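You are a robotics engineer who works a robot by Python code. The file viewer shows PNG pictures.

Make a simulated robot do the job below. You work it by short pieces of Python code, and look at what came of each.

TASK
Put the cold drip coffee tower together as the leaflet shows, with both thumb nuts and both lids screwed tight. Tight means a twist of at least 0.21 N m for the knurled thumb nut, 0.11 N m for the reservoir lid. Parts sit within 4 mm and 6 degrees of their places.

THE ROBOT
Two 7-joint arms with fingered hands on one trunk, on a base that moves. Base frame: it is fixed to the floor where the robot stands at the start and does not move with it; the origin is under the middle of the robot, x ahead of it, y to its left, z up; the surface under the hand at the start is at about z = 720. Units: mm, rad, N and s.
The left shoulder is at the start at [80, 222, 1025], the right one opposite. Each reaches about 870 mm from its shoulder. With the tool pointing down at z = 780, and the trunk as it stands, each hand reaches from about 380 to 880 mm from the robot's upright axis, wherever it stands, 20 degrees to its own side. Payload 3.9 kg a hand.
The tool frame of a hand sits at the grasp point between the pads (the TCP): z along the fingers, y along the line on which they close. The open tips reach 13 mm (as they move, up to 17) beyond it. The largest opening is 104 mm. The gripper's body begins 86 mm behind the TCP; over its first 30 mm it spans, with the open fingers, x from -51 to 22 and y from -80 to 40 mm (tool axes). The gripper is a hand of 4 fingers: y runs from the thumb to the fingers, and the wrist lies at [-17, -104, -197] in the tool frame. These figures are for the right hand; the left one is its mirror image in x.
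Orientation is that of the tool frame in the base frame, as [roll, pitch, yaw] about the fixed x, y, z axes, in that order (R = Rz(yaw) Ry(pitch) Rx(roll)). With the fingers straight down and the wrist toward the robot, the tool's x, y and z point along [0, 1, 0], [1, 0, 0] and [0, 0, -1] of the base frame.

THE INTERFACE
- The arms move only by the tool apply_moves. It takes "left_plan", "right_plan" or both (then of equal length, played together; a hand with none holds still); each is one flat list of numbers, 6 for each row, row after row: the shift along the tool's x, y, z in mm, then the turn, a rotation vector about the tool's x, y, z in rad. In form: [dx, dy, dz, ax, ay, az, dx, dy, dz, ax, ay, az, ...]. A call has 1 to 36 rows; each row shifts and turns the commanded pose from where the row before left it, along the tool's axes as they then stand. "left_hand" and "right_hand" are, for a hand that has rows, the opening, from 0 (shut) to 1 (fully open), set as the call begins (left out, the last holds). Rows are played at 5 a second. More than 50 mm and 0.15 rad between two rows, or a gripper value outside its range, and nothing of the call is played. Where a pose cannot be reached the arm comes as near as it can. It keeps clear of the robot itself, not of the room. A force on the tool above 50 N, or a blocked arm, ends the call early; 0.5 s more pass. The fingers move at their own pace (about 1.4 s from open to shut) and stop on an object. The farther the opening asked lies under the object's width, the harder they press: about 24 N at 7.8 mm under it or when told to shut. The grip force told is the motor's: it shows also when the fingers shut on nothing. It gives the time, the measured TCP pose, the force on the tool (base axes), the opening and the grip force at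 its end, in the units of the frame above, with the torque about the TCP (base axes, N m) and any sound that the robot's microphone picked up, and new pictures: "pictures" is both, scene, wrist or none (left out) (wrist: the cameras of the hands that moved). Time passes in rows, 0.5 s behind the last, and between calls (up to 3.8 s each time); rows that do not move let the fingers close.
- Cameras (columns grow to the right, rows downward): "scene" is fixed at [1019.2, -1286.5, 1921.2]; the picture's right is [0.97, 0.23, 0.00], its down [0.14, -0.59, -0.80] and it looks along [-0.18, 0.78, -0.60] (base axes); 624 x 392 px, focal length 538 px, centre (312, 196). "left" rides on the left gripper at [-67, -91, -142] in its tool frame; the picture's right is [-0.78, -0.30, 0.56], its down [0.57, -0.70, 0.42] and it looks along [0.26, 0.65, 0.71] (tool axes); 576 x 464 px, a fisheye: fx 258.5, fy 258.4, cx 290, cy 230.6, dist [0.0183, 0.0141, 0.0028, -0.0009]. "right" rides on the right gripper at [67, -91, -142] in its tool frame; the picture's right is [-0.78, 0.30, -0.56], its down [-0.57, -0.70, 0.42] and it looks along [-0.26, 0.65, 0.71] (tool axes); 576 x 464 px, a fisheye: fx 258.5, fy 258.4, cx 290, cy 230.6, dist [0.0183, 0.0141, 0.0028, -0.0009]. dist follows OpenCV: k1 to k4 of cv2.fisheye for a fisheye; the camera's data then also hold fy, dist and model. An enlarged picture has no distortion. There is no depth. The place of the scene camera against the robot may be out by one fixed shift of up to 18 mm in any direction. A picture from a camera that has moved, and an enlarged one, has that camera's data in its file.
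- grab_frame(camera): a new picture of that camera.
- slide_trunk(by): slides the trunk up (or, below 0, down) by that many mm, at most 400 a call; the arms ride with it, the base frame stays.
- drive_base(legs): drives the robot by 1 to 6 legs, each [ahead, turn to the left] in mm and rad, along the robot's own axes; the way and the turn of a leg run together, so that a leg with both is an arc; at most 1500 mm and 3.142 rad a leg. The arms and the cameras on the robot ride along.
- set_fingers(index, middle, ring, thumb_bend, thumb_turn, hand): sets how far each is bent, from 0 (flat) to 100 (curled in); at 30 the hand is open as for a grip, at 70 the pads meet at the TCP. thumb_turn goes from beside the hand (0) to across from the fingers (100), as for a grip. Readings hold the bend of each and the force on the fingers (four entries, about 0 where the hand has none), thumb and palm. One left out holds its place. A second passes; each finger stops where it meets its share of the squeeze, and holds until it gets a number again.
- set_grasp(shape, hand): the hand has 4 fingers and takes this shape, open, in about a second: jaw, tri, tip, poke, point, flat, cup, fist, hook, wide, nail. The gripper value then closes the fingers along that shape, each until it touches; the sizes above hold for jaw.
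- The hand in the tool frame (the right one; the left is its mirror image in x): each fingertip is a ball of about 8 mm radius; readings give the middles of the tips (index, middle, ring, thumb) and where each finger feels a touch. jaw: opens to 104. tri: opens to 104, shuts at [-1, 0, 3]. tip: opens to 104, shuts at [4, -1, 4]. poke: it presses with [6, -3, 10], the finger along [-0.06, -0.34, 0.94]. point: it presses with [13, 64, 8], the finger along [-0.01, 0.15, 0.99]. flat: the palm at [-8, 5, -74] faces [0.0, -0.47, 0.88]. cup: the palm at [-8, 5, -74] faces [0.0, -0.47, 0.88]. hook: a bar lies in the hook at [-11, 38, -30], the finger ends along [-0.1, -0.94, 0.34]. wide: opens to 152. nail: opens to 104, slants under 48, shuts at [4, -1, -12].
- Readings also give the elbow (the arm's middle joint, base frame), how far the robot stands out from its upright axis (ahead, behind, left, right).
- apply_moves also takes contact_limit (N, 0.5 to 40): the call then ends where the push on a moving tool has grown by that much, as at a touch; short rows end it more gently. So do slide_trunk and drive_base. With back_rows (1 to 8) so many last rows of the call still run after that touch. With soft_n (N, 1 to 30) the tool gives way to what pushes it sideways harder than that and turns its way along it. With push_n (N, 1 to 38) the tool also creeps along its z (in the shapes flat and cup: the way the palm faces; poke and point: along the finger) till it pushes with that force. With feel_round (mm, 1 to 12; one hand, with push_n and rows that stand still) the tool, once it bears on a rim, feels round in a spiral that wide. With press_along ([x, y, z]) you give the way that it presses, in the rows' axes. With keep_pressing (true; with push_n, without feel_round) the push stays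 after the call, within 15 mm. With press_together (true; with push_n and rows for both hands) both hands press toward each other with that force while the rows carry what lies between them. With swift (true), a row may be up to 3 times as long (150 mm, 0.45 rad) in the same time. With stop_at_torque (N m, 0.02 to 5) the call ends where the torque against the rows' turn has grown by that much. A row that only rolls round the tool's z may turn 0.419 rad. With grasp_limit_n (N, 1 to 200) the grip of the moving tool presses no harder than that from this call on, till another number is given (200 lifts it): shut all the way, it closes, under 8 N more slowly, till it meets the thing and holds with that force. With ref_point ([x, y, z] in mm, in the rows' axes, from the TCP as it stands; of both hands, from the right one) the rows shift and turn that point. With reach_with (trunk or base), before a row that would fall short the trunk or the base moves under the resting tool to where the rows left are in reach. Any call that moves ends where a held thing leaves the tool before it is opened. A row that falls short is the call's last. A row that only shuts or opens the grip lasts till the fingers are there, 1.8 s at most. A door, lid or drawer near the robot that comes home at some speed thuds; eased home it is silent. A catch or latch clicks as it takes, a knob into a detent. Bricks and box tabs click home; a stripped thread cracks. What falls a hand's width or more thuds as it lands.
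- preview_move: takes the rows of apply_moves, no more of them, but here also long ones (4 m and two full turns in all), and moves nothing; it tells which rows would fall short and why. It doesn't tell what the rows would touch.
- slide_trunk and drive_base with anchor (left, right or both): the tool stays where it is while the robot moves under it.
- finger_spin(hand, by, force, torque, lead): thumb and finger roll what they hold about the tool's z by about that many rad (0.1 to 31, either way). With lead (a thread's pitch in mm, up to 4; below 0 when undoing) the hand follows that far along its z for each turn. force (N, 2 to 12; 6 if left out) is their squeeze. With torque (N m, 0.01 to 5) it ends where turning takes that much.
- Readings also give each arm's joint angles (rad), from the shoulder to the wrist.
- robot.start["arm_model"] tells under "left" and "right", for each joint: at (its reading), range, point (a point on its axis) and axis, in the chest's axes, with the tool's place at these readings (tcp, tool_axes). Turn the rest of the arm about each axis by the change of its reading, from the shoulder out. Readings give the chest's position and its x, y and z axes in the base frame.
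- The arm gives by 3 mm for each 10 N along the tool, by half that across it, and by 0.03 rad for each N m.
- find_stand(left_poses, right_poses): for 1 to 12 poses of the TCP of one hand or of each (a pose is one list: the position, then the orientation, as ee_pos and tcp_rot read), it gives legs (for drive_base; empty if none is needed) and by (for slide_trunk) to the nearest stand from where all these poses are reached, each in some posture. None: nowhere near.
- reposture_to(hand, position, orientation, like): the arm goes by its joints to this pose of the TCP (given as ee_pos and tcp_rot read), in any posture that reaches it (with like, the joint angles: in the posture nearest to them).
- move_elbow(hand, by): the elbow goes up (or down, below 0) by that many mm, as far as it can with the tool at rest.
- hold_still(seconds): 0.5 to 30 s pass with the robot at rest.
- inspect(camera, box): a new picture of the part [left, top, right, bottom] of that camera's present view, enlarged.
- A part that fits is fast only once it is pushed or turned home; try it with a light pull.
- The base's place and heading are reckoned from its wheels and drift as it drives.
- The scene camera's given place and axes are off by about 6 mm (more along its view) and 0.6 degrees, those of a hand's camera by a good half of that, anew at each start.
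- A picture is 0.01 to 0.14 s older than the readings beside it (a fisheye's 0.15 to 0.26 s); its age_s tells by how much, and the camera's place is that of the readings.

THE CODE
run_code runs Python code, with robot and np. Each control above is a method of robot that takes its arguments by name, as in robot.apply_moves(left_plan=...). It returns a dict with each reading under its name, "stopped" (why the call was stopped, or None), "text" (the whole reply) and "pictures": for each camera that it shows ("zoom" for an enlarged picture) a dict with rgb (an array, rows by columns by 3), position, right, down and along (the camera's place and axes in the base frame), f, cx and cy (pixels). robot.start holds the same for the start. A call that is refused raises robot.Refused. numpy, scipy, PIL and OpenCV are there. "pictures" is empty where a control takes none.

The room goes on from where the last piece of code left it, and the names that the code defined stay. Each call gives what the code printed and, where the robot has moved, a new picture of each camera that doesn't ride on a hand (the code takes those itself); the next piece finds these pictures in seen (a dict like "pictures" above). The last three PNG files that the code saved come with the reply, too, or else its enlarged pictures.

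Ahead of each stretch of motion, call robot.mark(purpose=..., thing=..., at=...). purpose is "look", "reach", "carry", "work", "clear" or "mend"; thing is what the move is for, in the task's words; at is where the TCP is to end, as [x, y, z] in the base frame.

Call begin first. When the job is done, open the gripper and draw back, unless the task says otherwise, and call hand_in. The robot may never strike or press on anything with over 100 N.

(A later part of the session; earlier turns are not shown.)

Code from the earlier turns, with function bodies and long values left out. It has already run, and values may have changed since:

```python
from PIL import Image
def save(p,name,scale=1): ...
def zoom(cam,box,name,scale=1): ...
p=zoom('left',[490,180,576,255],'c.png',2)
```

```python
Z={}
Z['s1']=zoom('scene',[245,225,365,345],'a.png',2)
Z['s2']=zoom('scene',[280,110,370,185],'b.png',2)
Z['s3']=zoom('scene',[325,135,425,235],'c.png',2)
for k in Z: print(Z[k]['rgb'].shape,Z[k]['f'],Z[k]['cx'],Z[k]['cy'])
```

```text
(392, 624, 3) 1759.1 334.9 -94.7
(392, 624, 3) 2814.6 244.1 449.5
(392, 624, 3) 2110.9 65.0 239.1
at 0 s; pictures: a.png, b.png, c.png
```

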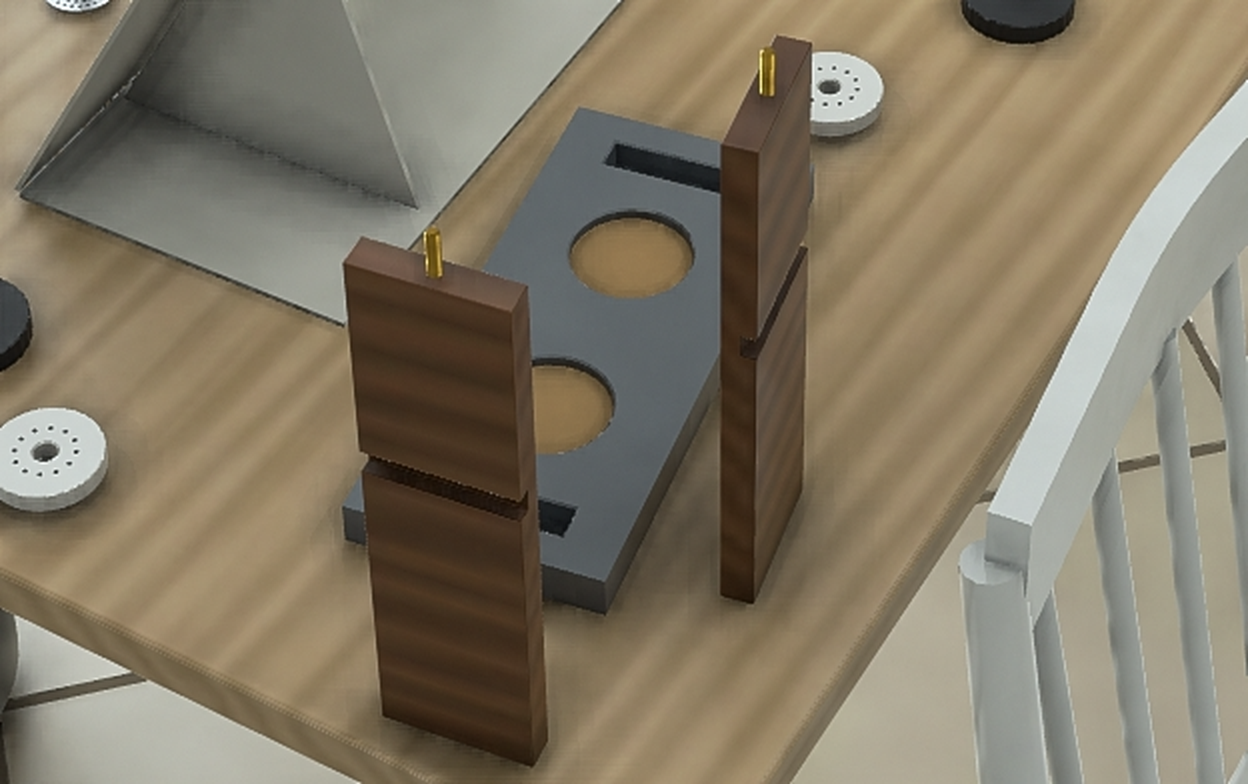

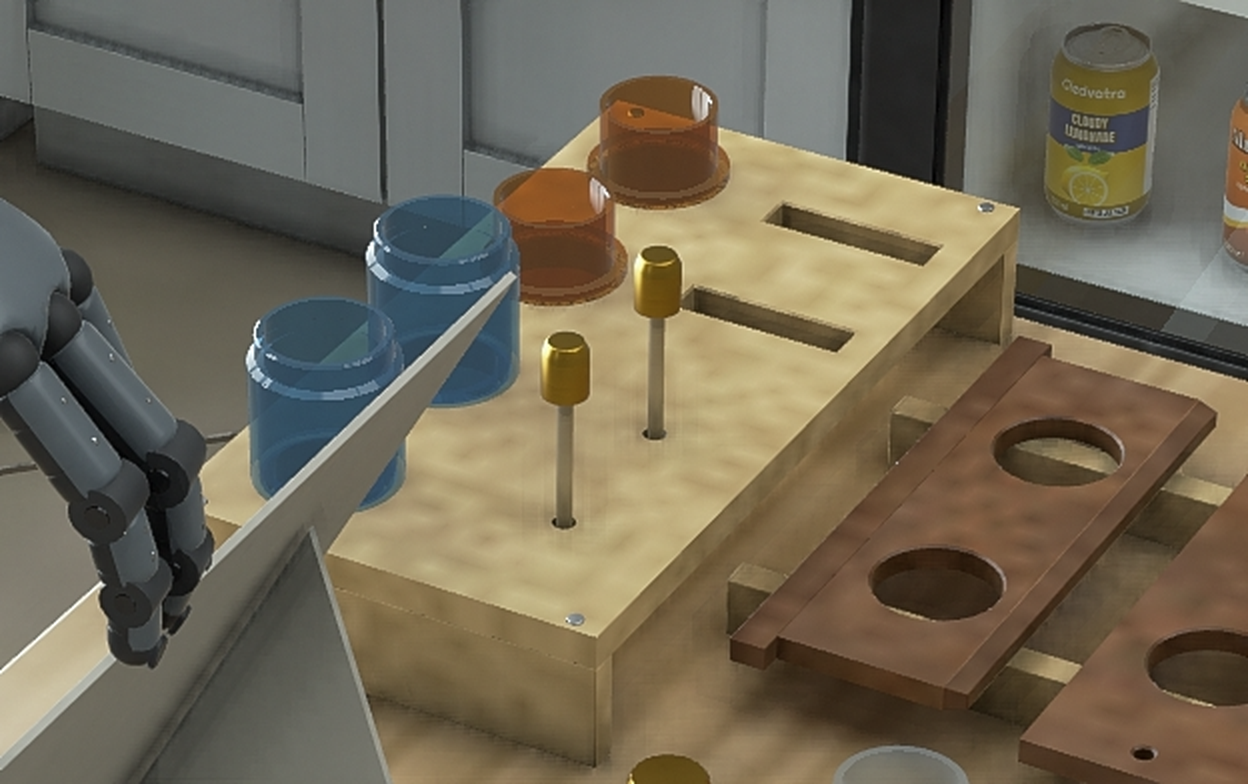

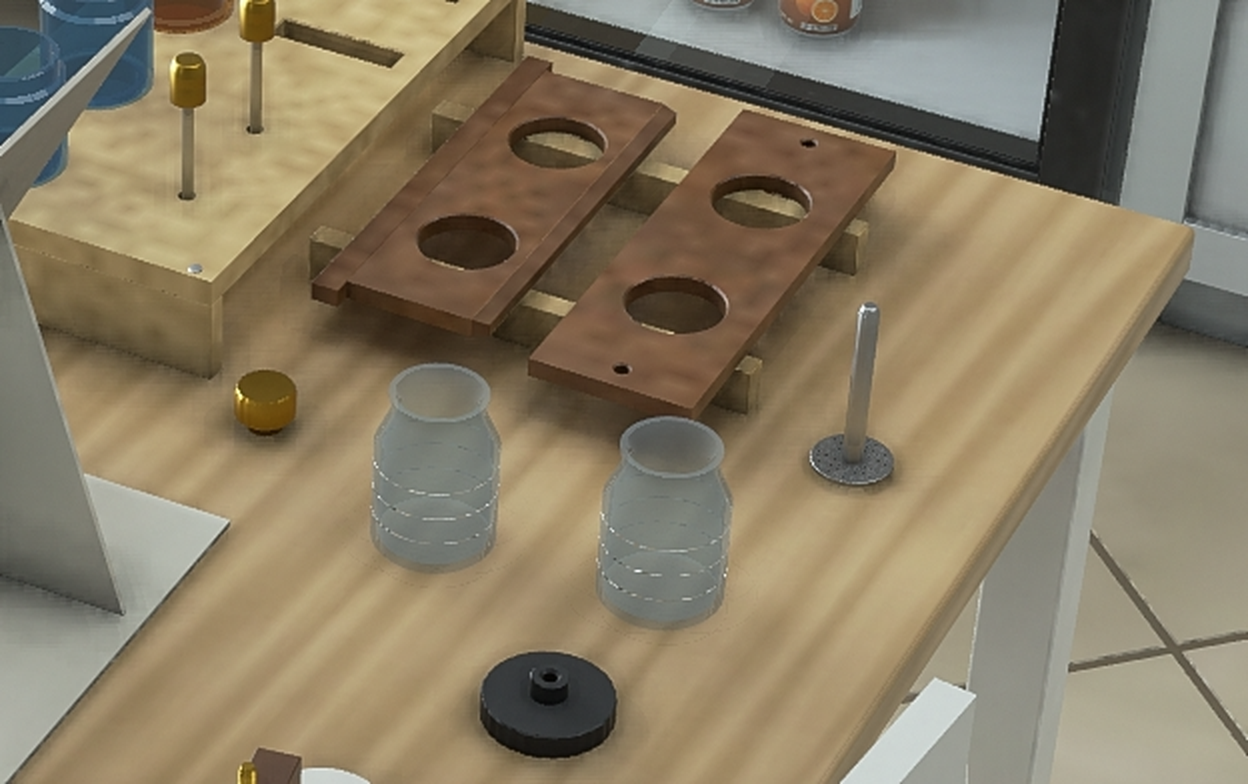

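```python
import cv2
from scipy.spatial.transform import Rotation as Rot
from PIL import ImageDraw
np.set_printoptions(precision=1,suppress=True,linewidth=160)
def ray(p,u,v):
    x=(u-p['cx'])/p['f']; y=(v-p['cy'])/p.get('fy',p['f'])
    if p.get('model')=='fisheye':
        td=np.hypot(x,y); k=p['dist']; t=td
        for _ in range(20): t=td/(1+k[0]*t**2+k[1]*t**4+k[2]*t**6+k[3]*t**8)
        s=np.sin(t)/max(td,1e-9)
        d=np.array(p['right'])*x*s+np.array(p['down'])*y*s+np.array(p['along'])*np.cos(t)
    else:
        d=np.array(p['right'])*x+np.array(p['down'])*y+np.array(p['along'])
    return np.array(p['position'],float),d/np.linalg.norm(d)
def proj(p,X):
    X=np.atleast_2d(X)-np.array(p['position'])
    x=X@np.array(p['right']);y=X@np.array(p['down']);z=X@np.array(p['along'])
    if p.get('model')=='fisheye':
        r=np.hypot(x,y);t=np.arctan2(r,z);k=p['dist']
        td=t*(1+k[0]*t**2+k[1]*t**4+k[2]*t**6+k[3]*t**8)
        return np.c_[p['cx']+p['f']*td*x/r,p['cy']+p['fy']*td*y/r]
    return np.c_[p['cx']+p['f']*x/z,p['cy']+p['f']*y/z]
def onz(p,u,v,z,s=2):
    o,d=ray(p,(u+.5)/s-.5,(v+.5)/s-.5); return o+d*(z-o[2])/d[2]
def tri(obs):
    A=np.zeros((3,3));b=np.zeros(3);L=[]
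    for (p,u,v,s) in obs:
        o,d=ray(p,(u+.5)/s-.5,(v+.5)/s-.5);M=np.eye(3)-np.outer(d,d);A+=M;b+=M@o;L.append((o,M))
    X=np.linalg.solve(A,b)
    return X,[round(float(np.linalg.norm(M@(X-o))),1) for o,M in L]
def height(p,u,v,xy,s=2):
    o,d=ray(p,(u+.5)/s-.5,(v+.5)/s-.5)
    t=((np.array(xy[:2])-o[:2])@d[:2])/(d[:2]@d[:2]); return o+t*d
S0=robot.start['pictures']['scene']
print('table corners',[onz(S0,*q,720,1) for q in [(146,281),(314,363),(447,166)]])
s=Z['s1']
for n,q in dict(baseFRb=(605,613),baseFLb=(345,540),p1a=(384,716),p1b=(531,766),p1c=(547,740),p2a=(721,597),p2b=(753,603),p2c=(803,490)).items(): print(n,onz(s,*q,720))
print(height(s,605,582,onz(s,605,613,720)))
print(height(s,513,313,onz(s,531,766,720)),height(s,757,152,onz(s,753,603,720)))
print(height(s,520,501,onz(s,531,766,720)),height(s,520,519,onz(s,531,766,720)))
for n,q in dict(baseFR=(605,582),baseFL=(344,507),baseBL=(580,108),h1=(631,254),h2=(551,405),sl1=(615,143),sl2=(604,164),sl3=(577,506),sl4=(563,535)).items(): print(n,onz(s,*q,742))
s=Z['s3']
for n,q in dict(car1=(434,535),car2=(662,590),lid=(548,715),filt=(852,460),nut=(266,418),rack=(213,377)).items(): print(n,onz(s,*q,720))
print('leaflet',[onz(S0,*q,720,1) for q in [(212,256),(262,274),(324,201)]])
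for n,q in dict(lid2=(204,276),disc2=(217,296),filt2=(221,222),disc1=(338,239)).items(): print(n,onz(S0,*q,725,1))
```

```text
table corners [array([ 260. , -270.7,  720. ]), array([ 827.8, -442.2,  720. ]), array([1138.3,  583.5,  720. ])]
baseFRb [ 761.3 -305.4  720. ]
baseFLb [ 638.6 -291.5  720. ]
p1a [ 683.7 -380.6  720. ]
p1b [ 750.9 -391.5  720. ]
p1c [ 754.1 -377.   720. ]
p2a [ 808.6 -285.2  720. ]
p2b [ 823.  -285.3  720. ]
p2c [ 831.3 -216.3  720. ]
[ 761.6 -305.4  740.2]
[ 750.6 -391.6  985.1] [ 820.8 -285.8  986. ]
[ 750.5 -391.6  882.4] [ 750.3 -391.7  872.1]
baseFR [ 761.9 -306.8  742. ]
baseFL [ 639.5 -291.6  742. ]
baseBL [675.9 -13.  742. ]
h1 [ 725.4 -108.4  742. ]
h2 [ 713.  -211.8  742. ]
sl1 [699.2 -34.1 742. ]
sl2 [697.6 -50.2 742. ]
sl3 [ 739.5 -267.7  742. ]
sl4 [ 737.7 -285.3  742. ]
car1 [804.5 256.1 720. ]
car2 [912.9 239.3 720. ]
lid [875.5 139.8 720. ]
filt [988.1 358.8 720. ]
nut [709.8 328.6 720. ]
rack [677.8 356.  720. ]
leaflet [array([ 415.8, -120.5,  720. ]), array([ 597.3, -161.4,  720. ]), array([707. , 246.8, 720. ])]
lid2 [ 427.5 -214.9  725. ]
disc2 [ 496.5 -283.3  725. ]
filt2 [385.3  42.3 725. ]
disc1 [797.4  47.4 725. ]
at 0 s; pictures: none, as the robot has not moved
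```

```python
import time
Z['r1']=zoom('right',[180,200,300,330],'a.png',2)
Z['r2']=zoom('right',[20,50,190,190],'b.png',2)
Z['r3']=zoom('right',[195,390,290,464],'c.png',2)
```

```text
at 0 s; pictures: a.png, b.png, c.png
```

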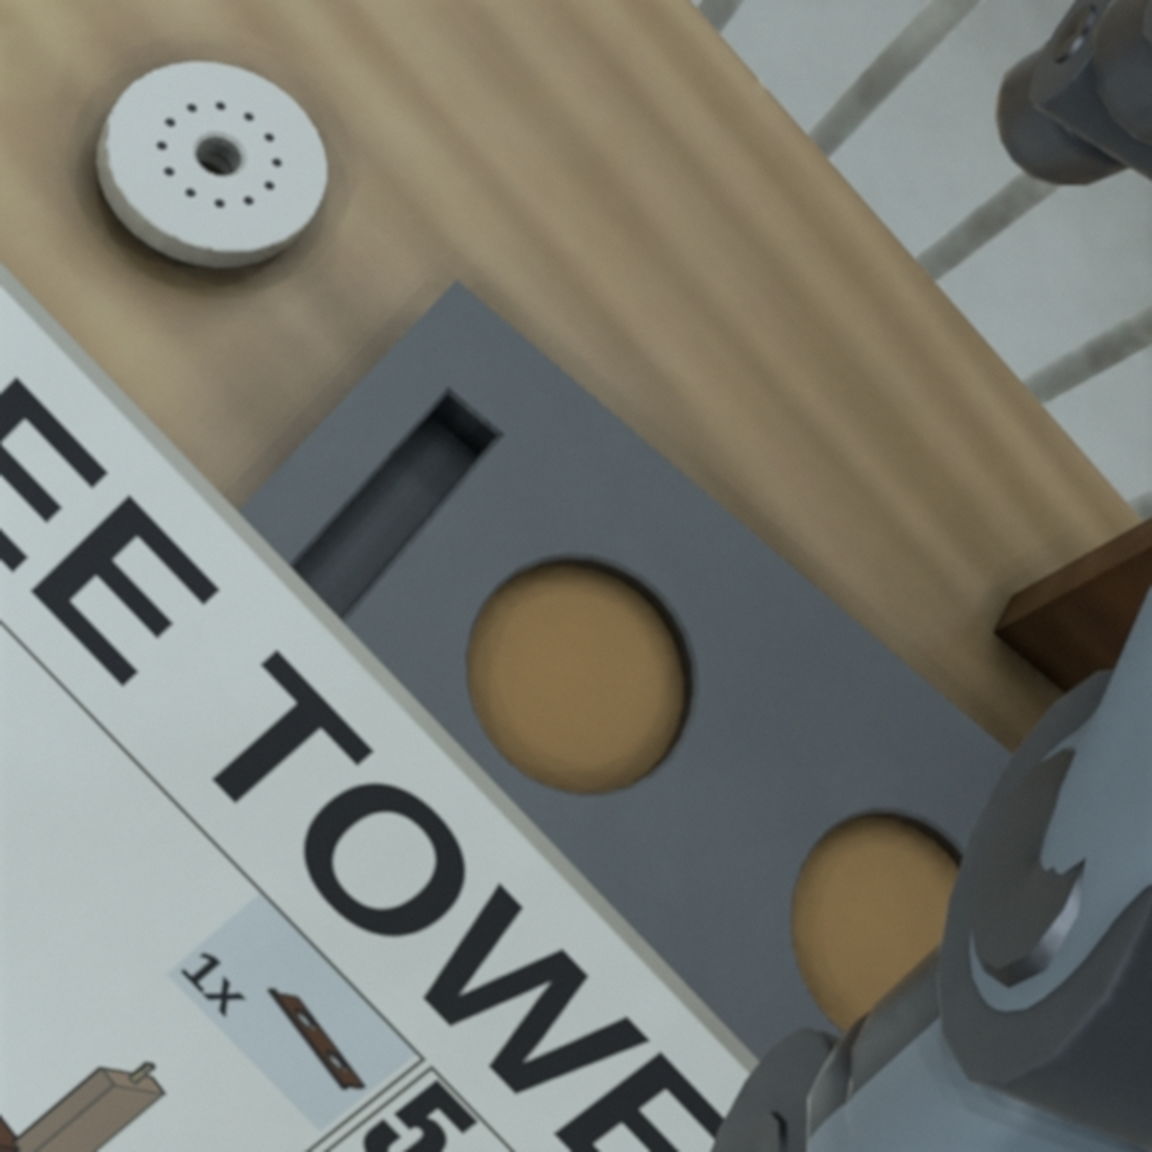

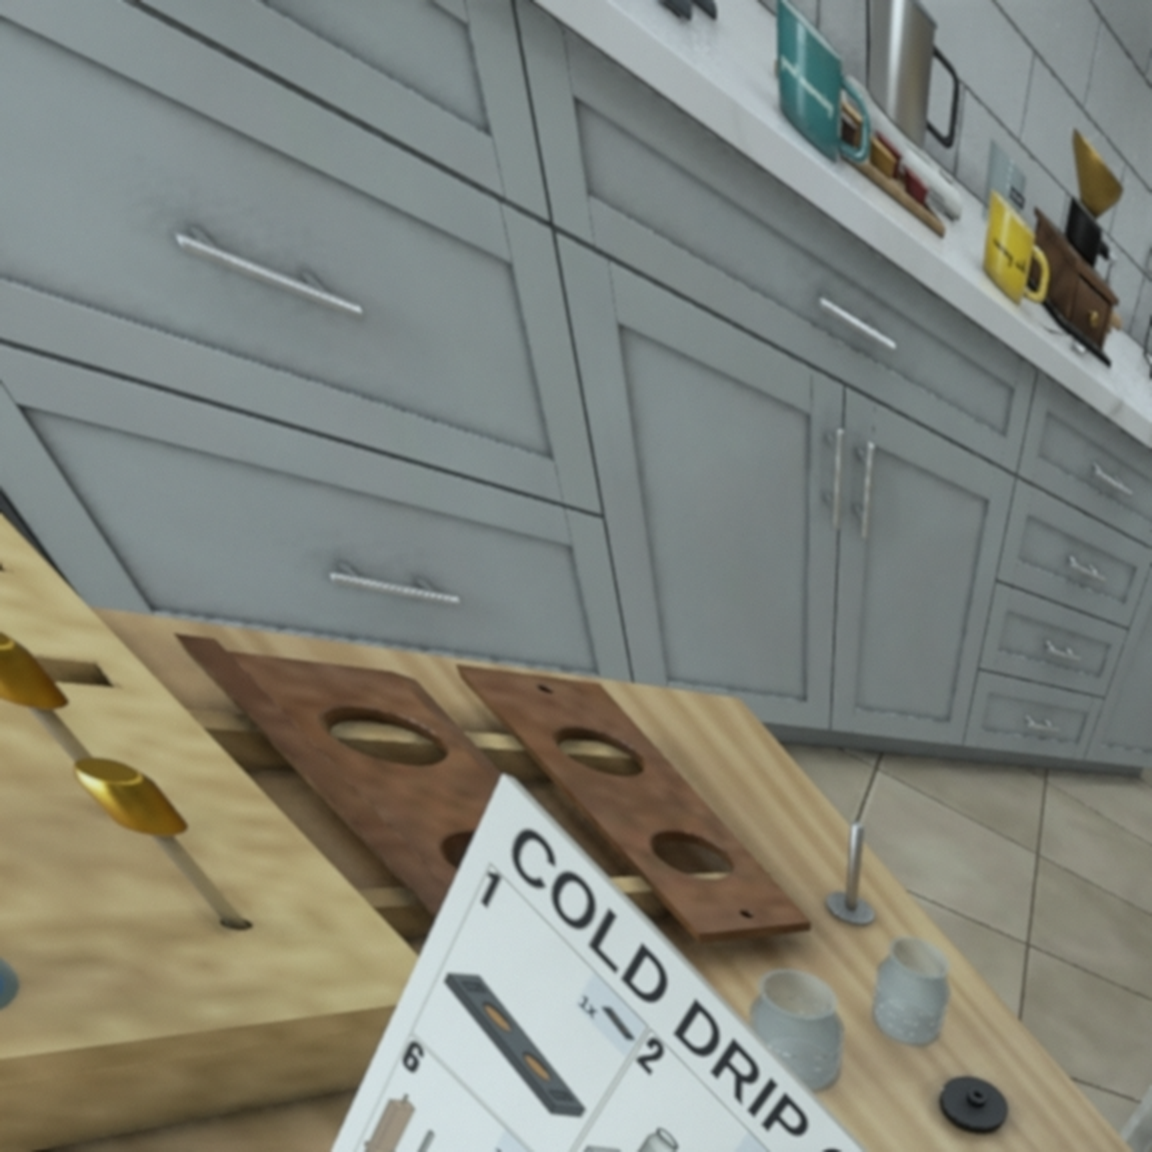

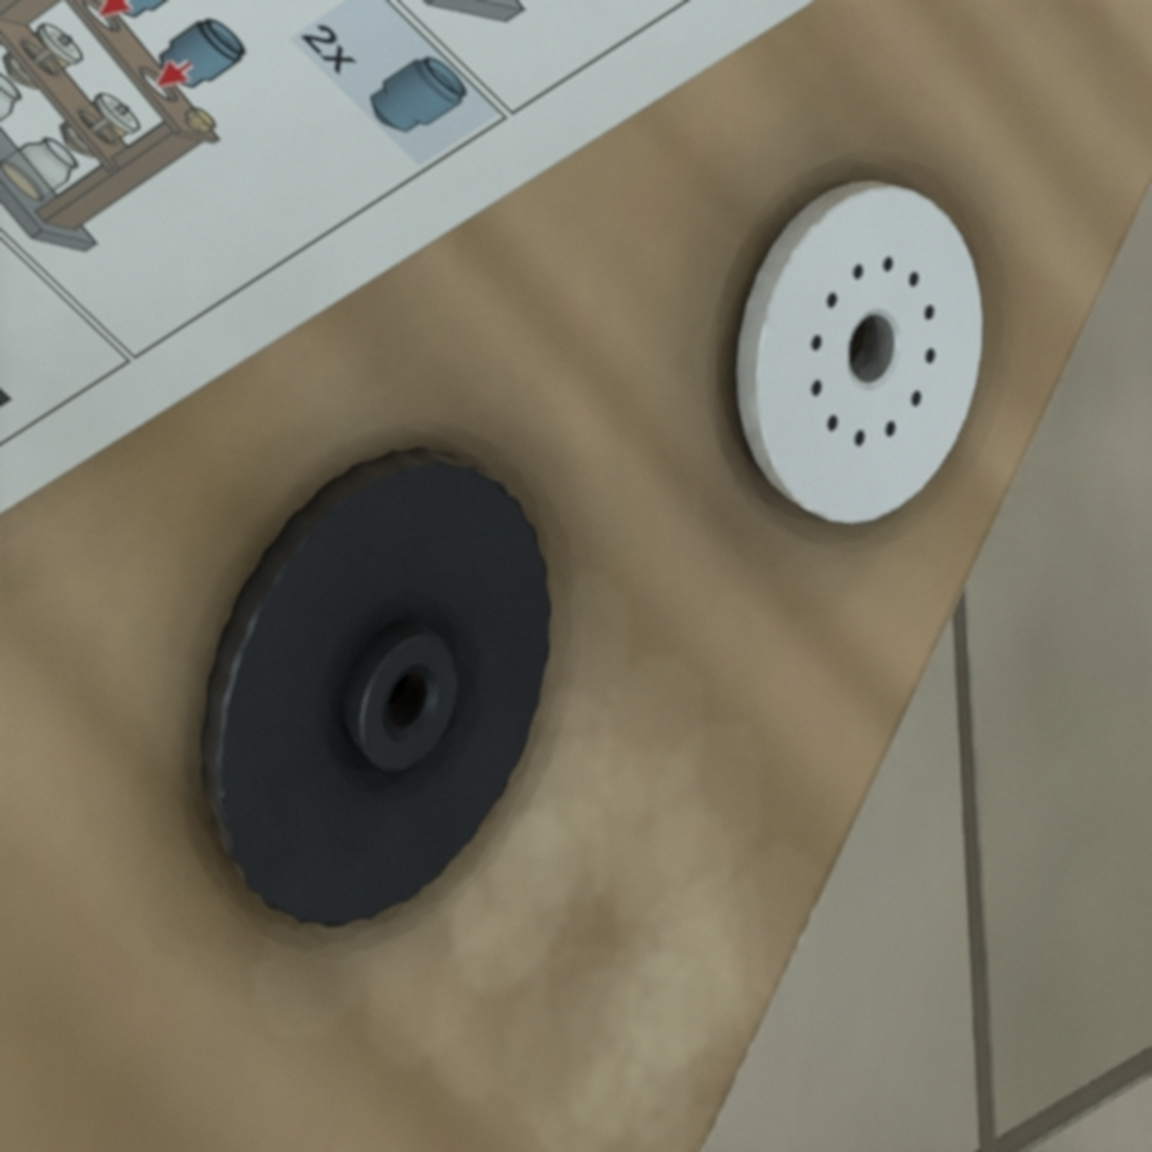

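```python
t=time.time()
Z['s4']=zoom('scene',[20,200,330,392],'a.png',2)
Z['s5']=zoom('scene',[205,20,325,180],'b.png',2)
Z['l1']=zoom('left',[440,260,576,440],'c.png',2)
print(time.time()-t)
```

```text
5.958361625671387
at 0 s; pictures: a.png, b.png, c.png
```

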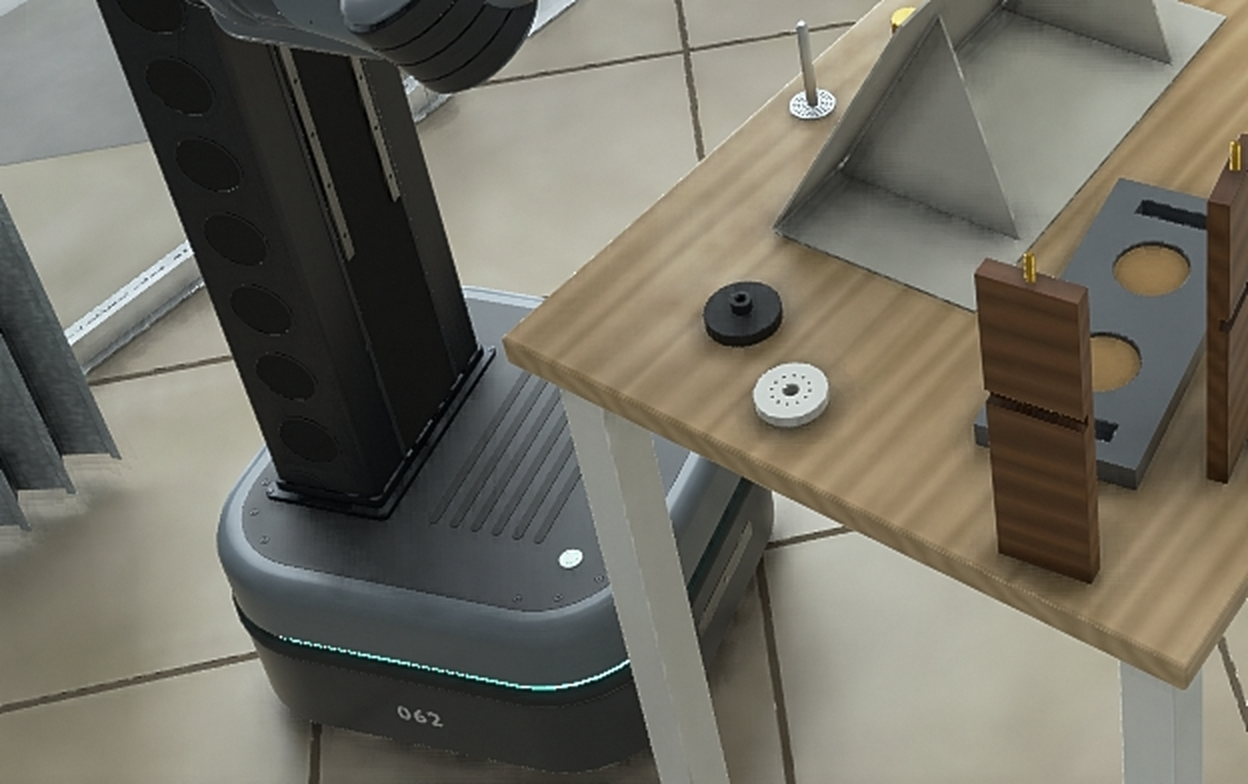

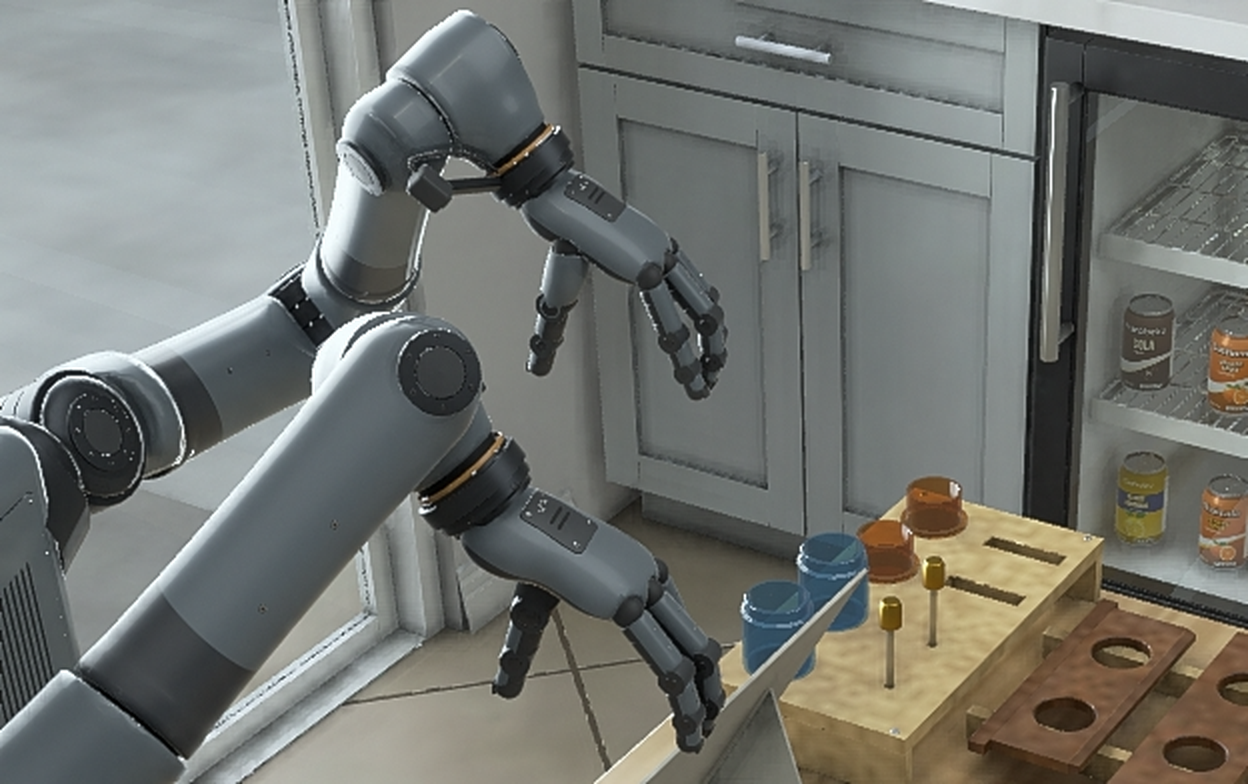

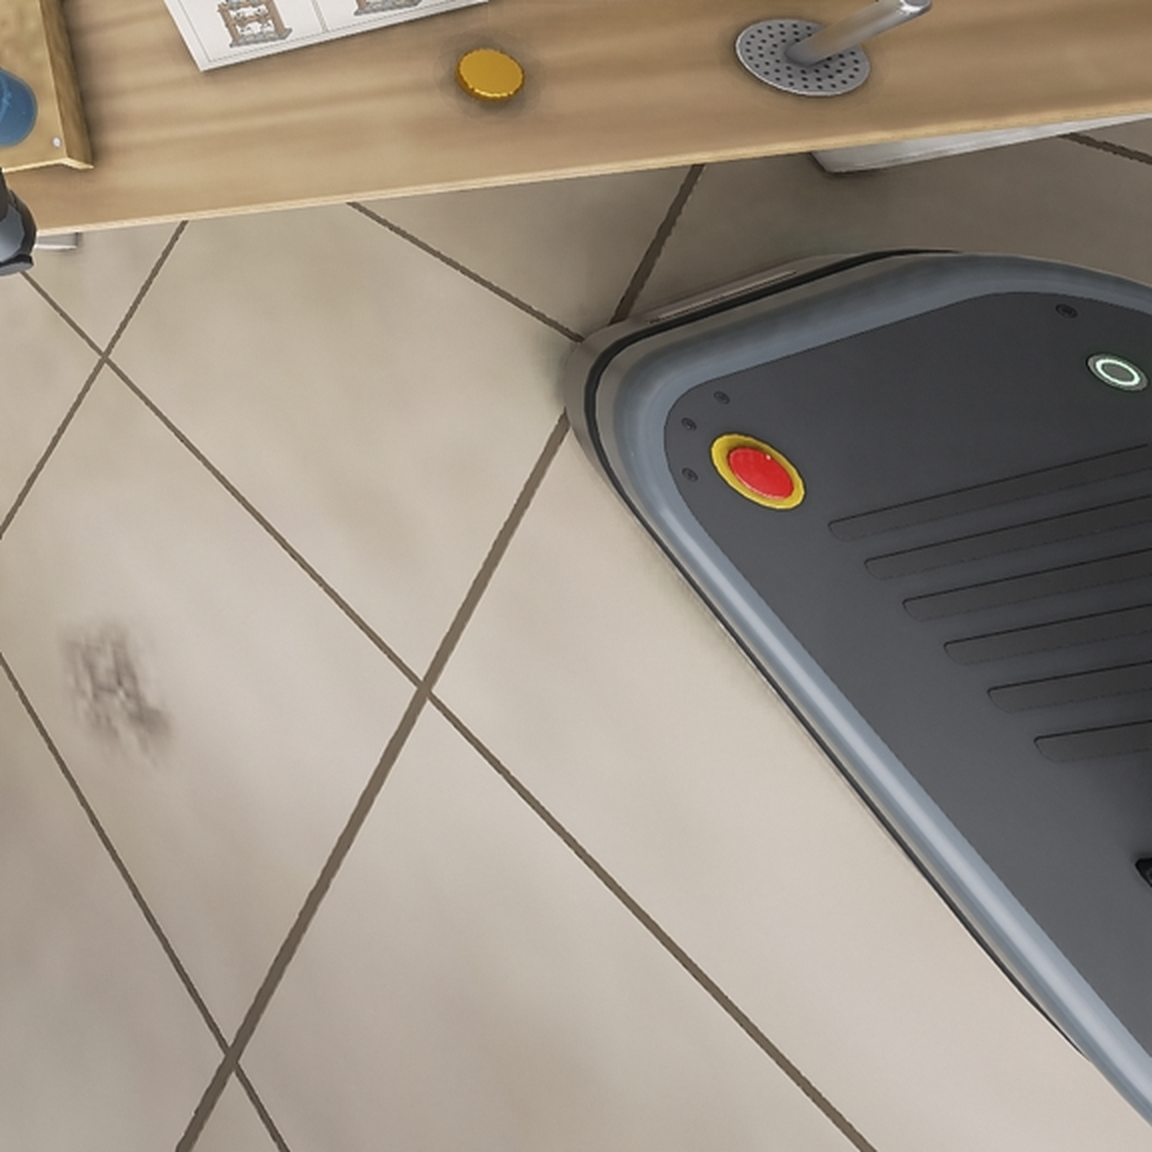

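```python
s=Z['s4'];l=Z['l1']
print('btn',tri([(s,570,558,2),(l,1117,371,2)]))
print('leg foot',onz(l,829,172,0),onz(l,811,153,0),onz(l,78,248,0),onz(l,76,234,0))
print('estop',onz(l,758,472,235))
for q in [(566,385),(590,338),(860,255),(640,510),(880,825)]: print(q,onz(l,*q,60),onz(l,*q,150))
for q in [(560,772),(290,710),(772,500)]: print(q,onz(s,*q,30))
for q in [(220,540),(540,688),(280,638),(385,519),(268,498),(495,350)]: print(q,onz(s,*q,180),onz(s,*q,230))
print('table corner',onz(s,505,336,720),onz(s,1186,664,720),onz(s,880,3,720))
print('leg',onz(s,560,395,690),onz(s,603,410,690))
print('filter2',tri([(s,812,104,2),(l,802,57,2)]))
L0=robot.grab_frame(camera='left')['pictures']['left'];R0=robot.grab_frame(camera='right')['pictures']['right']
print('leaflet TL',tri([(L0,665,284,2),(R0,137,180,2),(Z['s2'],513,273,2)]))
print('leaflet BL',tri([(L0,808,580,2),(R0,26,480,2)]))
print('leaflet BR',tri([(s,775,232,2),(R0,332,852,2)]))
print('leaflet TR',onz(R0,601,733,935))
print('nut2',tri([(L0,985,565,2),(R0,69,657,2)]))
print('disc2',tri([(s,791,389,2),(Z['r3'],874,349,2)]))
print('lid2',tri([(s,741,298,2),(Z['r3'],408,698,2)]))
print('disc1',tri([(Z['s1'],829,87,2),(Z['r1'],218,155,2)]))
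print('post2 foot',onz(Z['r1'],995,631,720),onz(Z['r1'],1008,597,720))
print('base corner',onz(Z['r1'],458,281,740), onz(Z['r1'],448,389,740),onz(Z['r1'],502,433,740),onz(Z['r1'],580,673,740))
```

```text
btn (array([ 150.4, -120.9,  244.6]), [2.0, 2.0])
leg foot [ 292.1 -211.7    0. ] [ 313.3 -216.8    0. ] [569.5 697.4   0. ] [592.  689.5   0. ]
estop [145.5 115.6 235. ]
(566, 385) [206.  177.7  60. ] [219.1 185.3 150. ]
(590, 338) [236.1 121.8  60. ] [246.9 133.8 150. ]
(860, 255) [ 227.2 -139.3   60. ] [ 238.7 -106.9  150. ]
(640, 510) [101.  202.2  60. ] [122.4 207.9 150. ]
(880, 825) [-98.7 212.4  60. ] [-61.8 217.4 150. ]
(560, 772) [ 147.6 -213.9   30. ]
(290, 710) [-149.1 -210.7   30. ]
(772, 500) [224.3 152.4  30. ]
(220, 540) [-231.9 -134.9  180. ] [-196. -168.  230.]
(540, 688) [ 158.8 -221.4  180. ] [ 183.5 -252.   230. ]
(280, 638) [-109.3 -226.5  180. ] [ -76.9 -256.9  230. ]
(385, 519) [-84.6 -73.4 180. ] [ -52.9 -108.2  230. ]
(268, 498) [-214.7  -76.   180. ] [-179.2 -110.8  230. ]
(495, 350) [-86.3 165.7 180. ] [-54.5 124.  230. ]
table corner [ 257.1 -269.6  720. ] [ 828.3 -439.1  720. ] [395.5 193.7 720. ]
leg [ 307.5 -291.2  690. ] [ 345.8 -297.7  690. ]
filter2 (array([385.8,  41.9, 721.2]), [1.3, 1.3])
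leaflet TL (array([666.5, 251.8, 987.3]), [2.0, 3.1, 2.3])
leaflet BL (array([520.4, 291.9, 737.7]), [0.2, 0.2])
leaflet BR (array([ 408.7, -108.3,  713.3]), [2.7, 2.7])
leaflet TR [ 566.4 -181.   935. ]
nut2 (array([434.9, 155.5, 750.1]), [0.6, 0.6])
disc2 (array([ 491.6, -280.2,  730.5]), [2.1, 2.1])
lid2 (array([ 422.6, -205. ,  735.6]), [1.9, 1.9])
disc1 (array([791.7,  42.5, 730.8]), [0.8, 0.8])
post2 foot [ 810.4 -212.6  720. ] [ 823.  -212.7  720. ]
base corner [793.9 -24.7 740. ] [765.5 -37.7 740. ] [763.4 -55.2 740. ] [ 719.1 -102.5  740. ]
at 0 s; pictures: none, as the robot has not moved
```

```python
def virt(p,X,size,n=600,up=(0,0,1)):
    o=np.array(p['position'],float);a=np.array(X,float)-o;D=np.linalg.norm(a);a/=D
    r=np.cross(a,up); 
    if np.linalg.norm(r)<1e-3: r=np.array([0,-1.,0])
    r/=np.linalg.norm(r);d=np.cross(a,r)
    f=n*D/size
    v=dict(position=o,right=r,down=d,along=a,f=f,cx=(n-1)/2,cy=(n-1)/2)
    return v
def warp(p,v,n):
    uu,vv=np.meshgrid(np.arange(n),np.arange(n))
    dirs=((uu-v['cx'])/v['f'])[...,None]*v['right']+((vv-v['cy'])/v['f'])[...,None]*v['down']+v['along']
    m=proj(p,dirs.reshape(-1,3)+p['position']).reshape(n,n,2).astype(np.float32)
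    return cv2.remap(p['rgb'],m[...,0],m[...,1],cv2.INTER_CUBIC)
STATE={'r':robot.start}
FULL={}
def Tof(r,h):
    T=np.eye(4);T[:3,:3]=Rot.from_euler('xyz',r[h+'_tcp_rot']).as_matrix();T[:3,3]=r[h+'_ee_pos'];return T
def full(cam):
    key=(cam,STATE['r']['t'])
    if key not in FULL:
        FULL[key]=robot.grab_frame(camera=cam)['pictures'][cam]
    return FULL[key]
CAL={c:np.zeros(6) for c in ['scene','left','right']}
def corr(p,cal):
    # cal: shift (right,down,along, mm), turn (about right,down,along, rad)
    q=dict(p);A=p['A0'];R=A@Rot.from_rotvec(cal[3:]).as_matrix()@A.T
    q['position']=p['P0']+A@cal[:3]
    for k in ['right','down','along']: q[k]=R@p[k+'0']
    return q
def orth(p):
    A=np.c_[p['right'],p['down'],p['along']];U,_,V=np.linalg.svd(A);return U@V
def look(cam,X,size,n=600,up=(0,0,1)):
    F=dict(full(cam));A=orth(F)
    F.update(A0=A,P0=np.array(F['position'],float),right0=A[:,0],down0=A[:,1],along0=A[:,2])
    Fc=corr(F,CAL[cam]);v=virt(Fc,X,size,n,up)
    cs=[v['position']+v['along']+v['right']*i*n/2/v['f']+v['down']*j*n/2/v['f'] for i in(-1,0,1) for j in(-1,0,1)]
    uv=proj(Fc,np.array(cs));H,W=F['rgb'].shape[:2]
    b=[max(0,int(uv[:,0].min())),max(0,int(uv[:,1].min())),min(W,int(uv[:,0].max())+2),min(H,int(uv[:,1].max())+2)]
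    z=dict(robot.inspect(camera=cam,box=b)['pictures']['zoom']);Az=orth(z)
    z.update(A0=A,P0=np.array(z['position'],float),right0=Az[:,0],down0=Az[:,1],along0=Az[:,2])
    zc=corr(z,CAL[cam])
    v['rgb']=warp(zc,v,n)
    Rc=A@Rot.from_rotvec(CAL[cam][3:]).as_matrix()@A.T
    v.update(A0=A,P0=z['P0'],right0=Rc.T@v['right'],down0=Rc.T@v['down'],along0=Rc.T@v['along'],cam=cam,t=STATE['r']['t'])
    return v
def draw(p,lines=(),pts=(),gain=1.0,col=(255,0,0)):
    im=np.clip(p['rgb'].astype(float)*gain,0,255).astype(np.uint8).copy()
    for L in lines:
        uv=proj(p,L); 
        cv2.polylines(im,[np.round(uv*16).astype(np.int32)],False,col,1,cv2.LINE_AA,4)
    for P in pts:
        u,v=proj(p,P)[0];cv2.drawMarker(im,(int(round(u)),int(round(v))),(0,255,0),cv2.MARKER_CROSS,9,1)
    return im
def sheet(ims,name,cols=2):
    ims=[i['rgb'] if isinstance(i,dict) else i for i in ims]
    while len(ims)%cols: ims.append(np.zeros_like(ims[0]))
    Image.fromarray(np.vstack([np.hstack(ims[i:i+cols]) for i in range(0,len(ims),cols)])).save(name)
a=look('scene',[552,-155,987],150);b=look('right',[552,-155,987],150)
sheet([a,b],'a.png')
c=look('scene',[420,342,1170],340);d=look('scene',[530,-62,1170],340)
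def tw(T,P): return (np.atleast_2d(P)@T[:3,:3].T+T[:3,3])
TL=Tof(robot.start,'left');TR=Tof(robot.start,'right')
def grid(T,x): return [tw(T,[[x,y,-250],[x,y,0]]) for y in (-150,-100,-50,0,50)]+[tw(T,[[x,-150,z],[x,50,z]]) for z in (-250,-200,-150,-100,-50,0)]
sheet([draw(c,grid(TL,17),tw(TL,robot.start['left_fingertips']).tolist()+tw(TL,[[-67,-91,-142],[17,-104,-197]]).tolist()),draw(d,grid(TR,-17),tw(TR,robot.start['right_fingertips']).tolist()+tw(TR,[-17,-104,-197]).tolist())],'b.png')
```

```text
at 0 s; pictures: a.png, b.png
```

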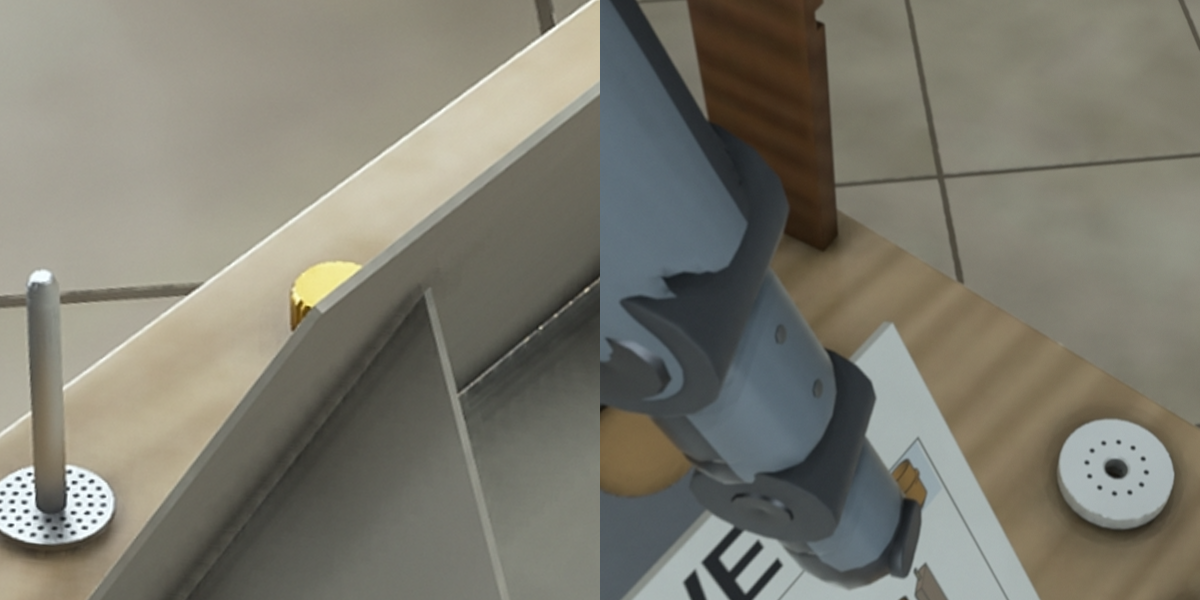

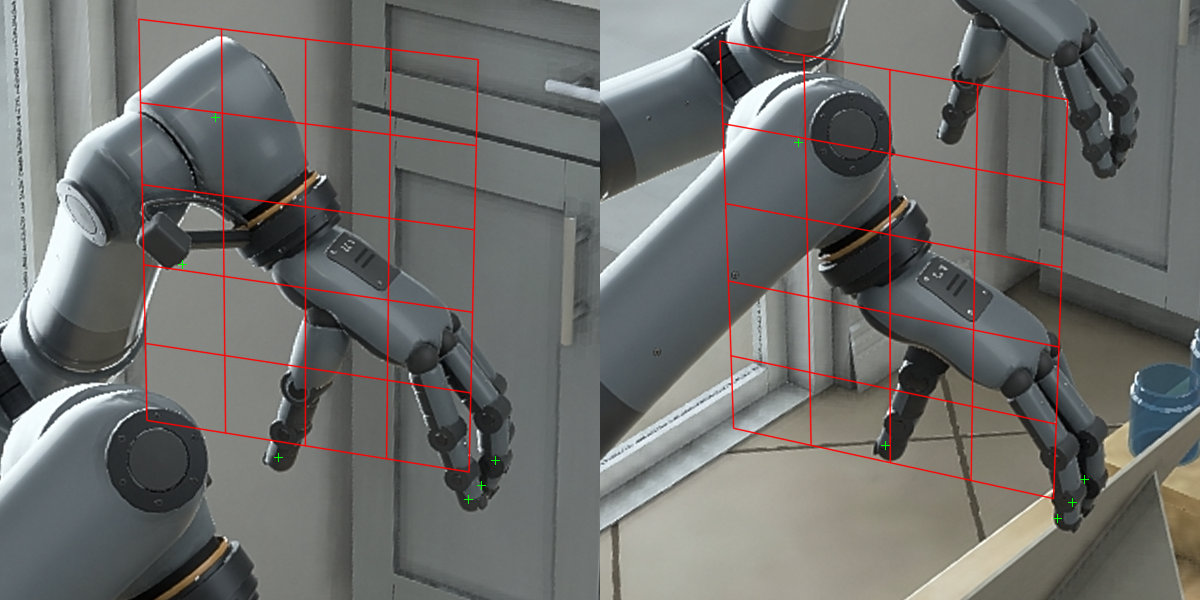

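```python
print('leaflet TR',tri([(a,316,307,1),(b,288,322,1)]))
print('gusset top',onz(a,429,290,935,1))
print('filter top',height(a,41,277,[385.8,41.9],1))
V={}
V['rack_l']=look('left',[600,450,830],260)
V['rack_s']=look('scene',[600,480,830],260)
V['needle_l']=look('left',[650,420,830],120)
V['nut_l']=look('left',[705,325,735],70)
sheet([V['rack_l'],V['rack_s'],V['needle_l'],V['nut_l']],'a.png')
V['car_s']=look('scene',[805,256,760],120);V['car_r']=look('right',[912,240,760],120)
V['nut_s']=look('scene',[705,325,735],70);V['filt_s']=look('scene',[988,359,760],120)
sheet([V['car_s'],V['car_r'],V['nut_s'],V['filt_s']],'b.png')
```

```text
leaflet TR (array([ 554. , -150.6,  982.1]), [0.6, 0.6])
gusset top [556.1 -75.1 935. ]
filter top [386.8  42.4 808.1]
at 0 s; pictures: a.png, b.png
```

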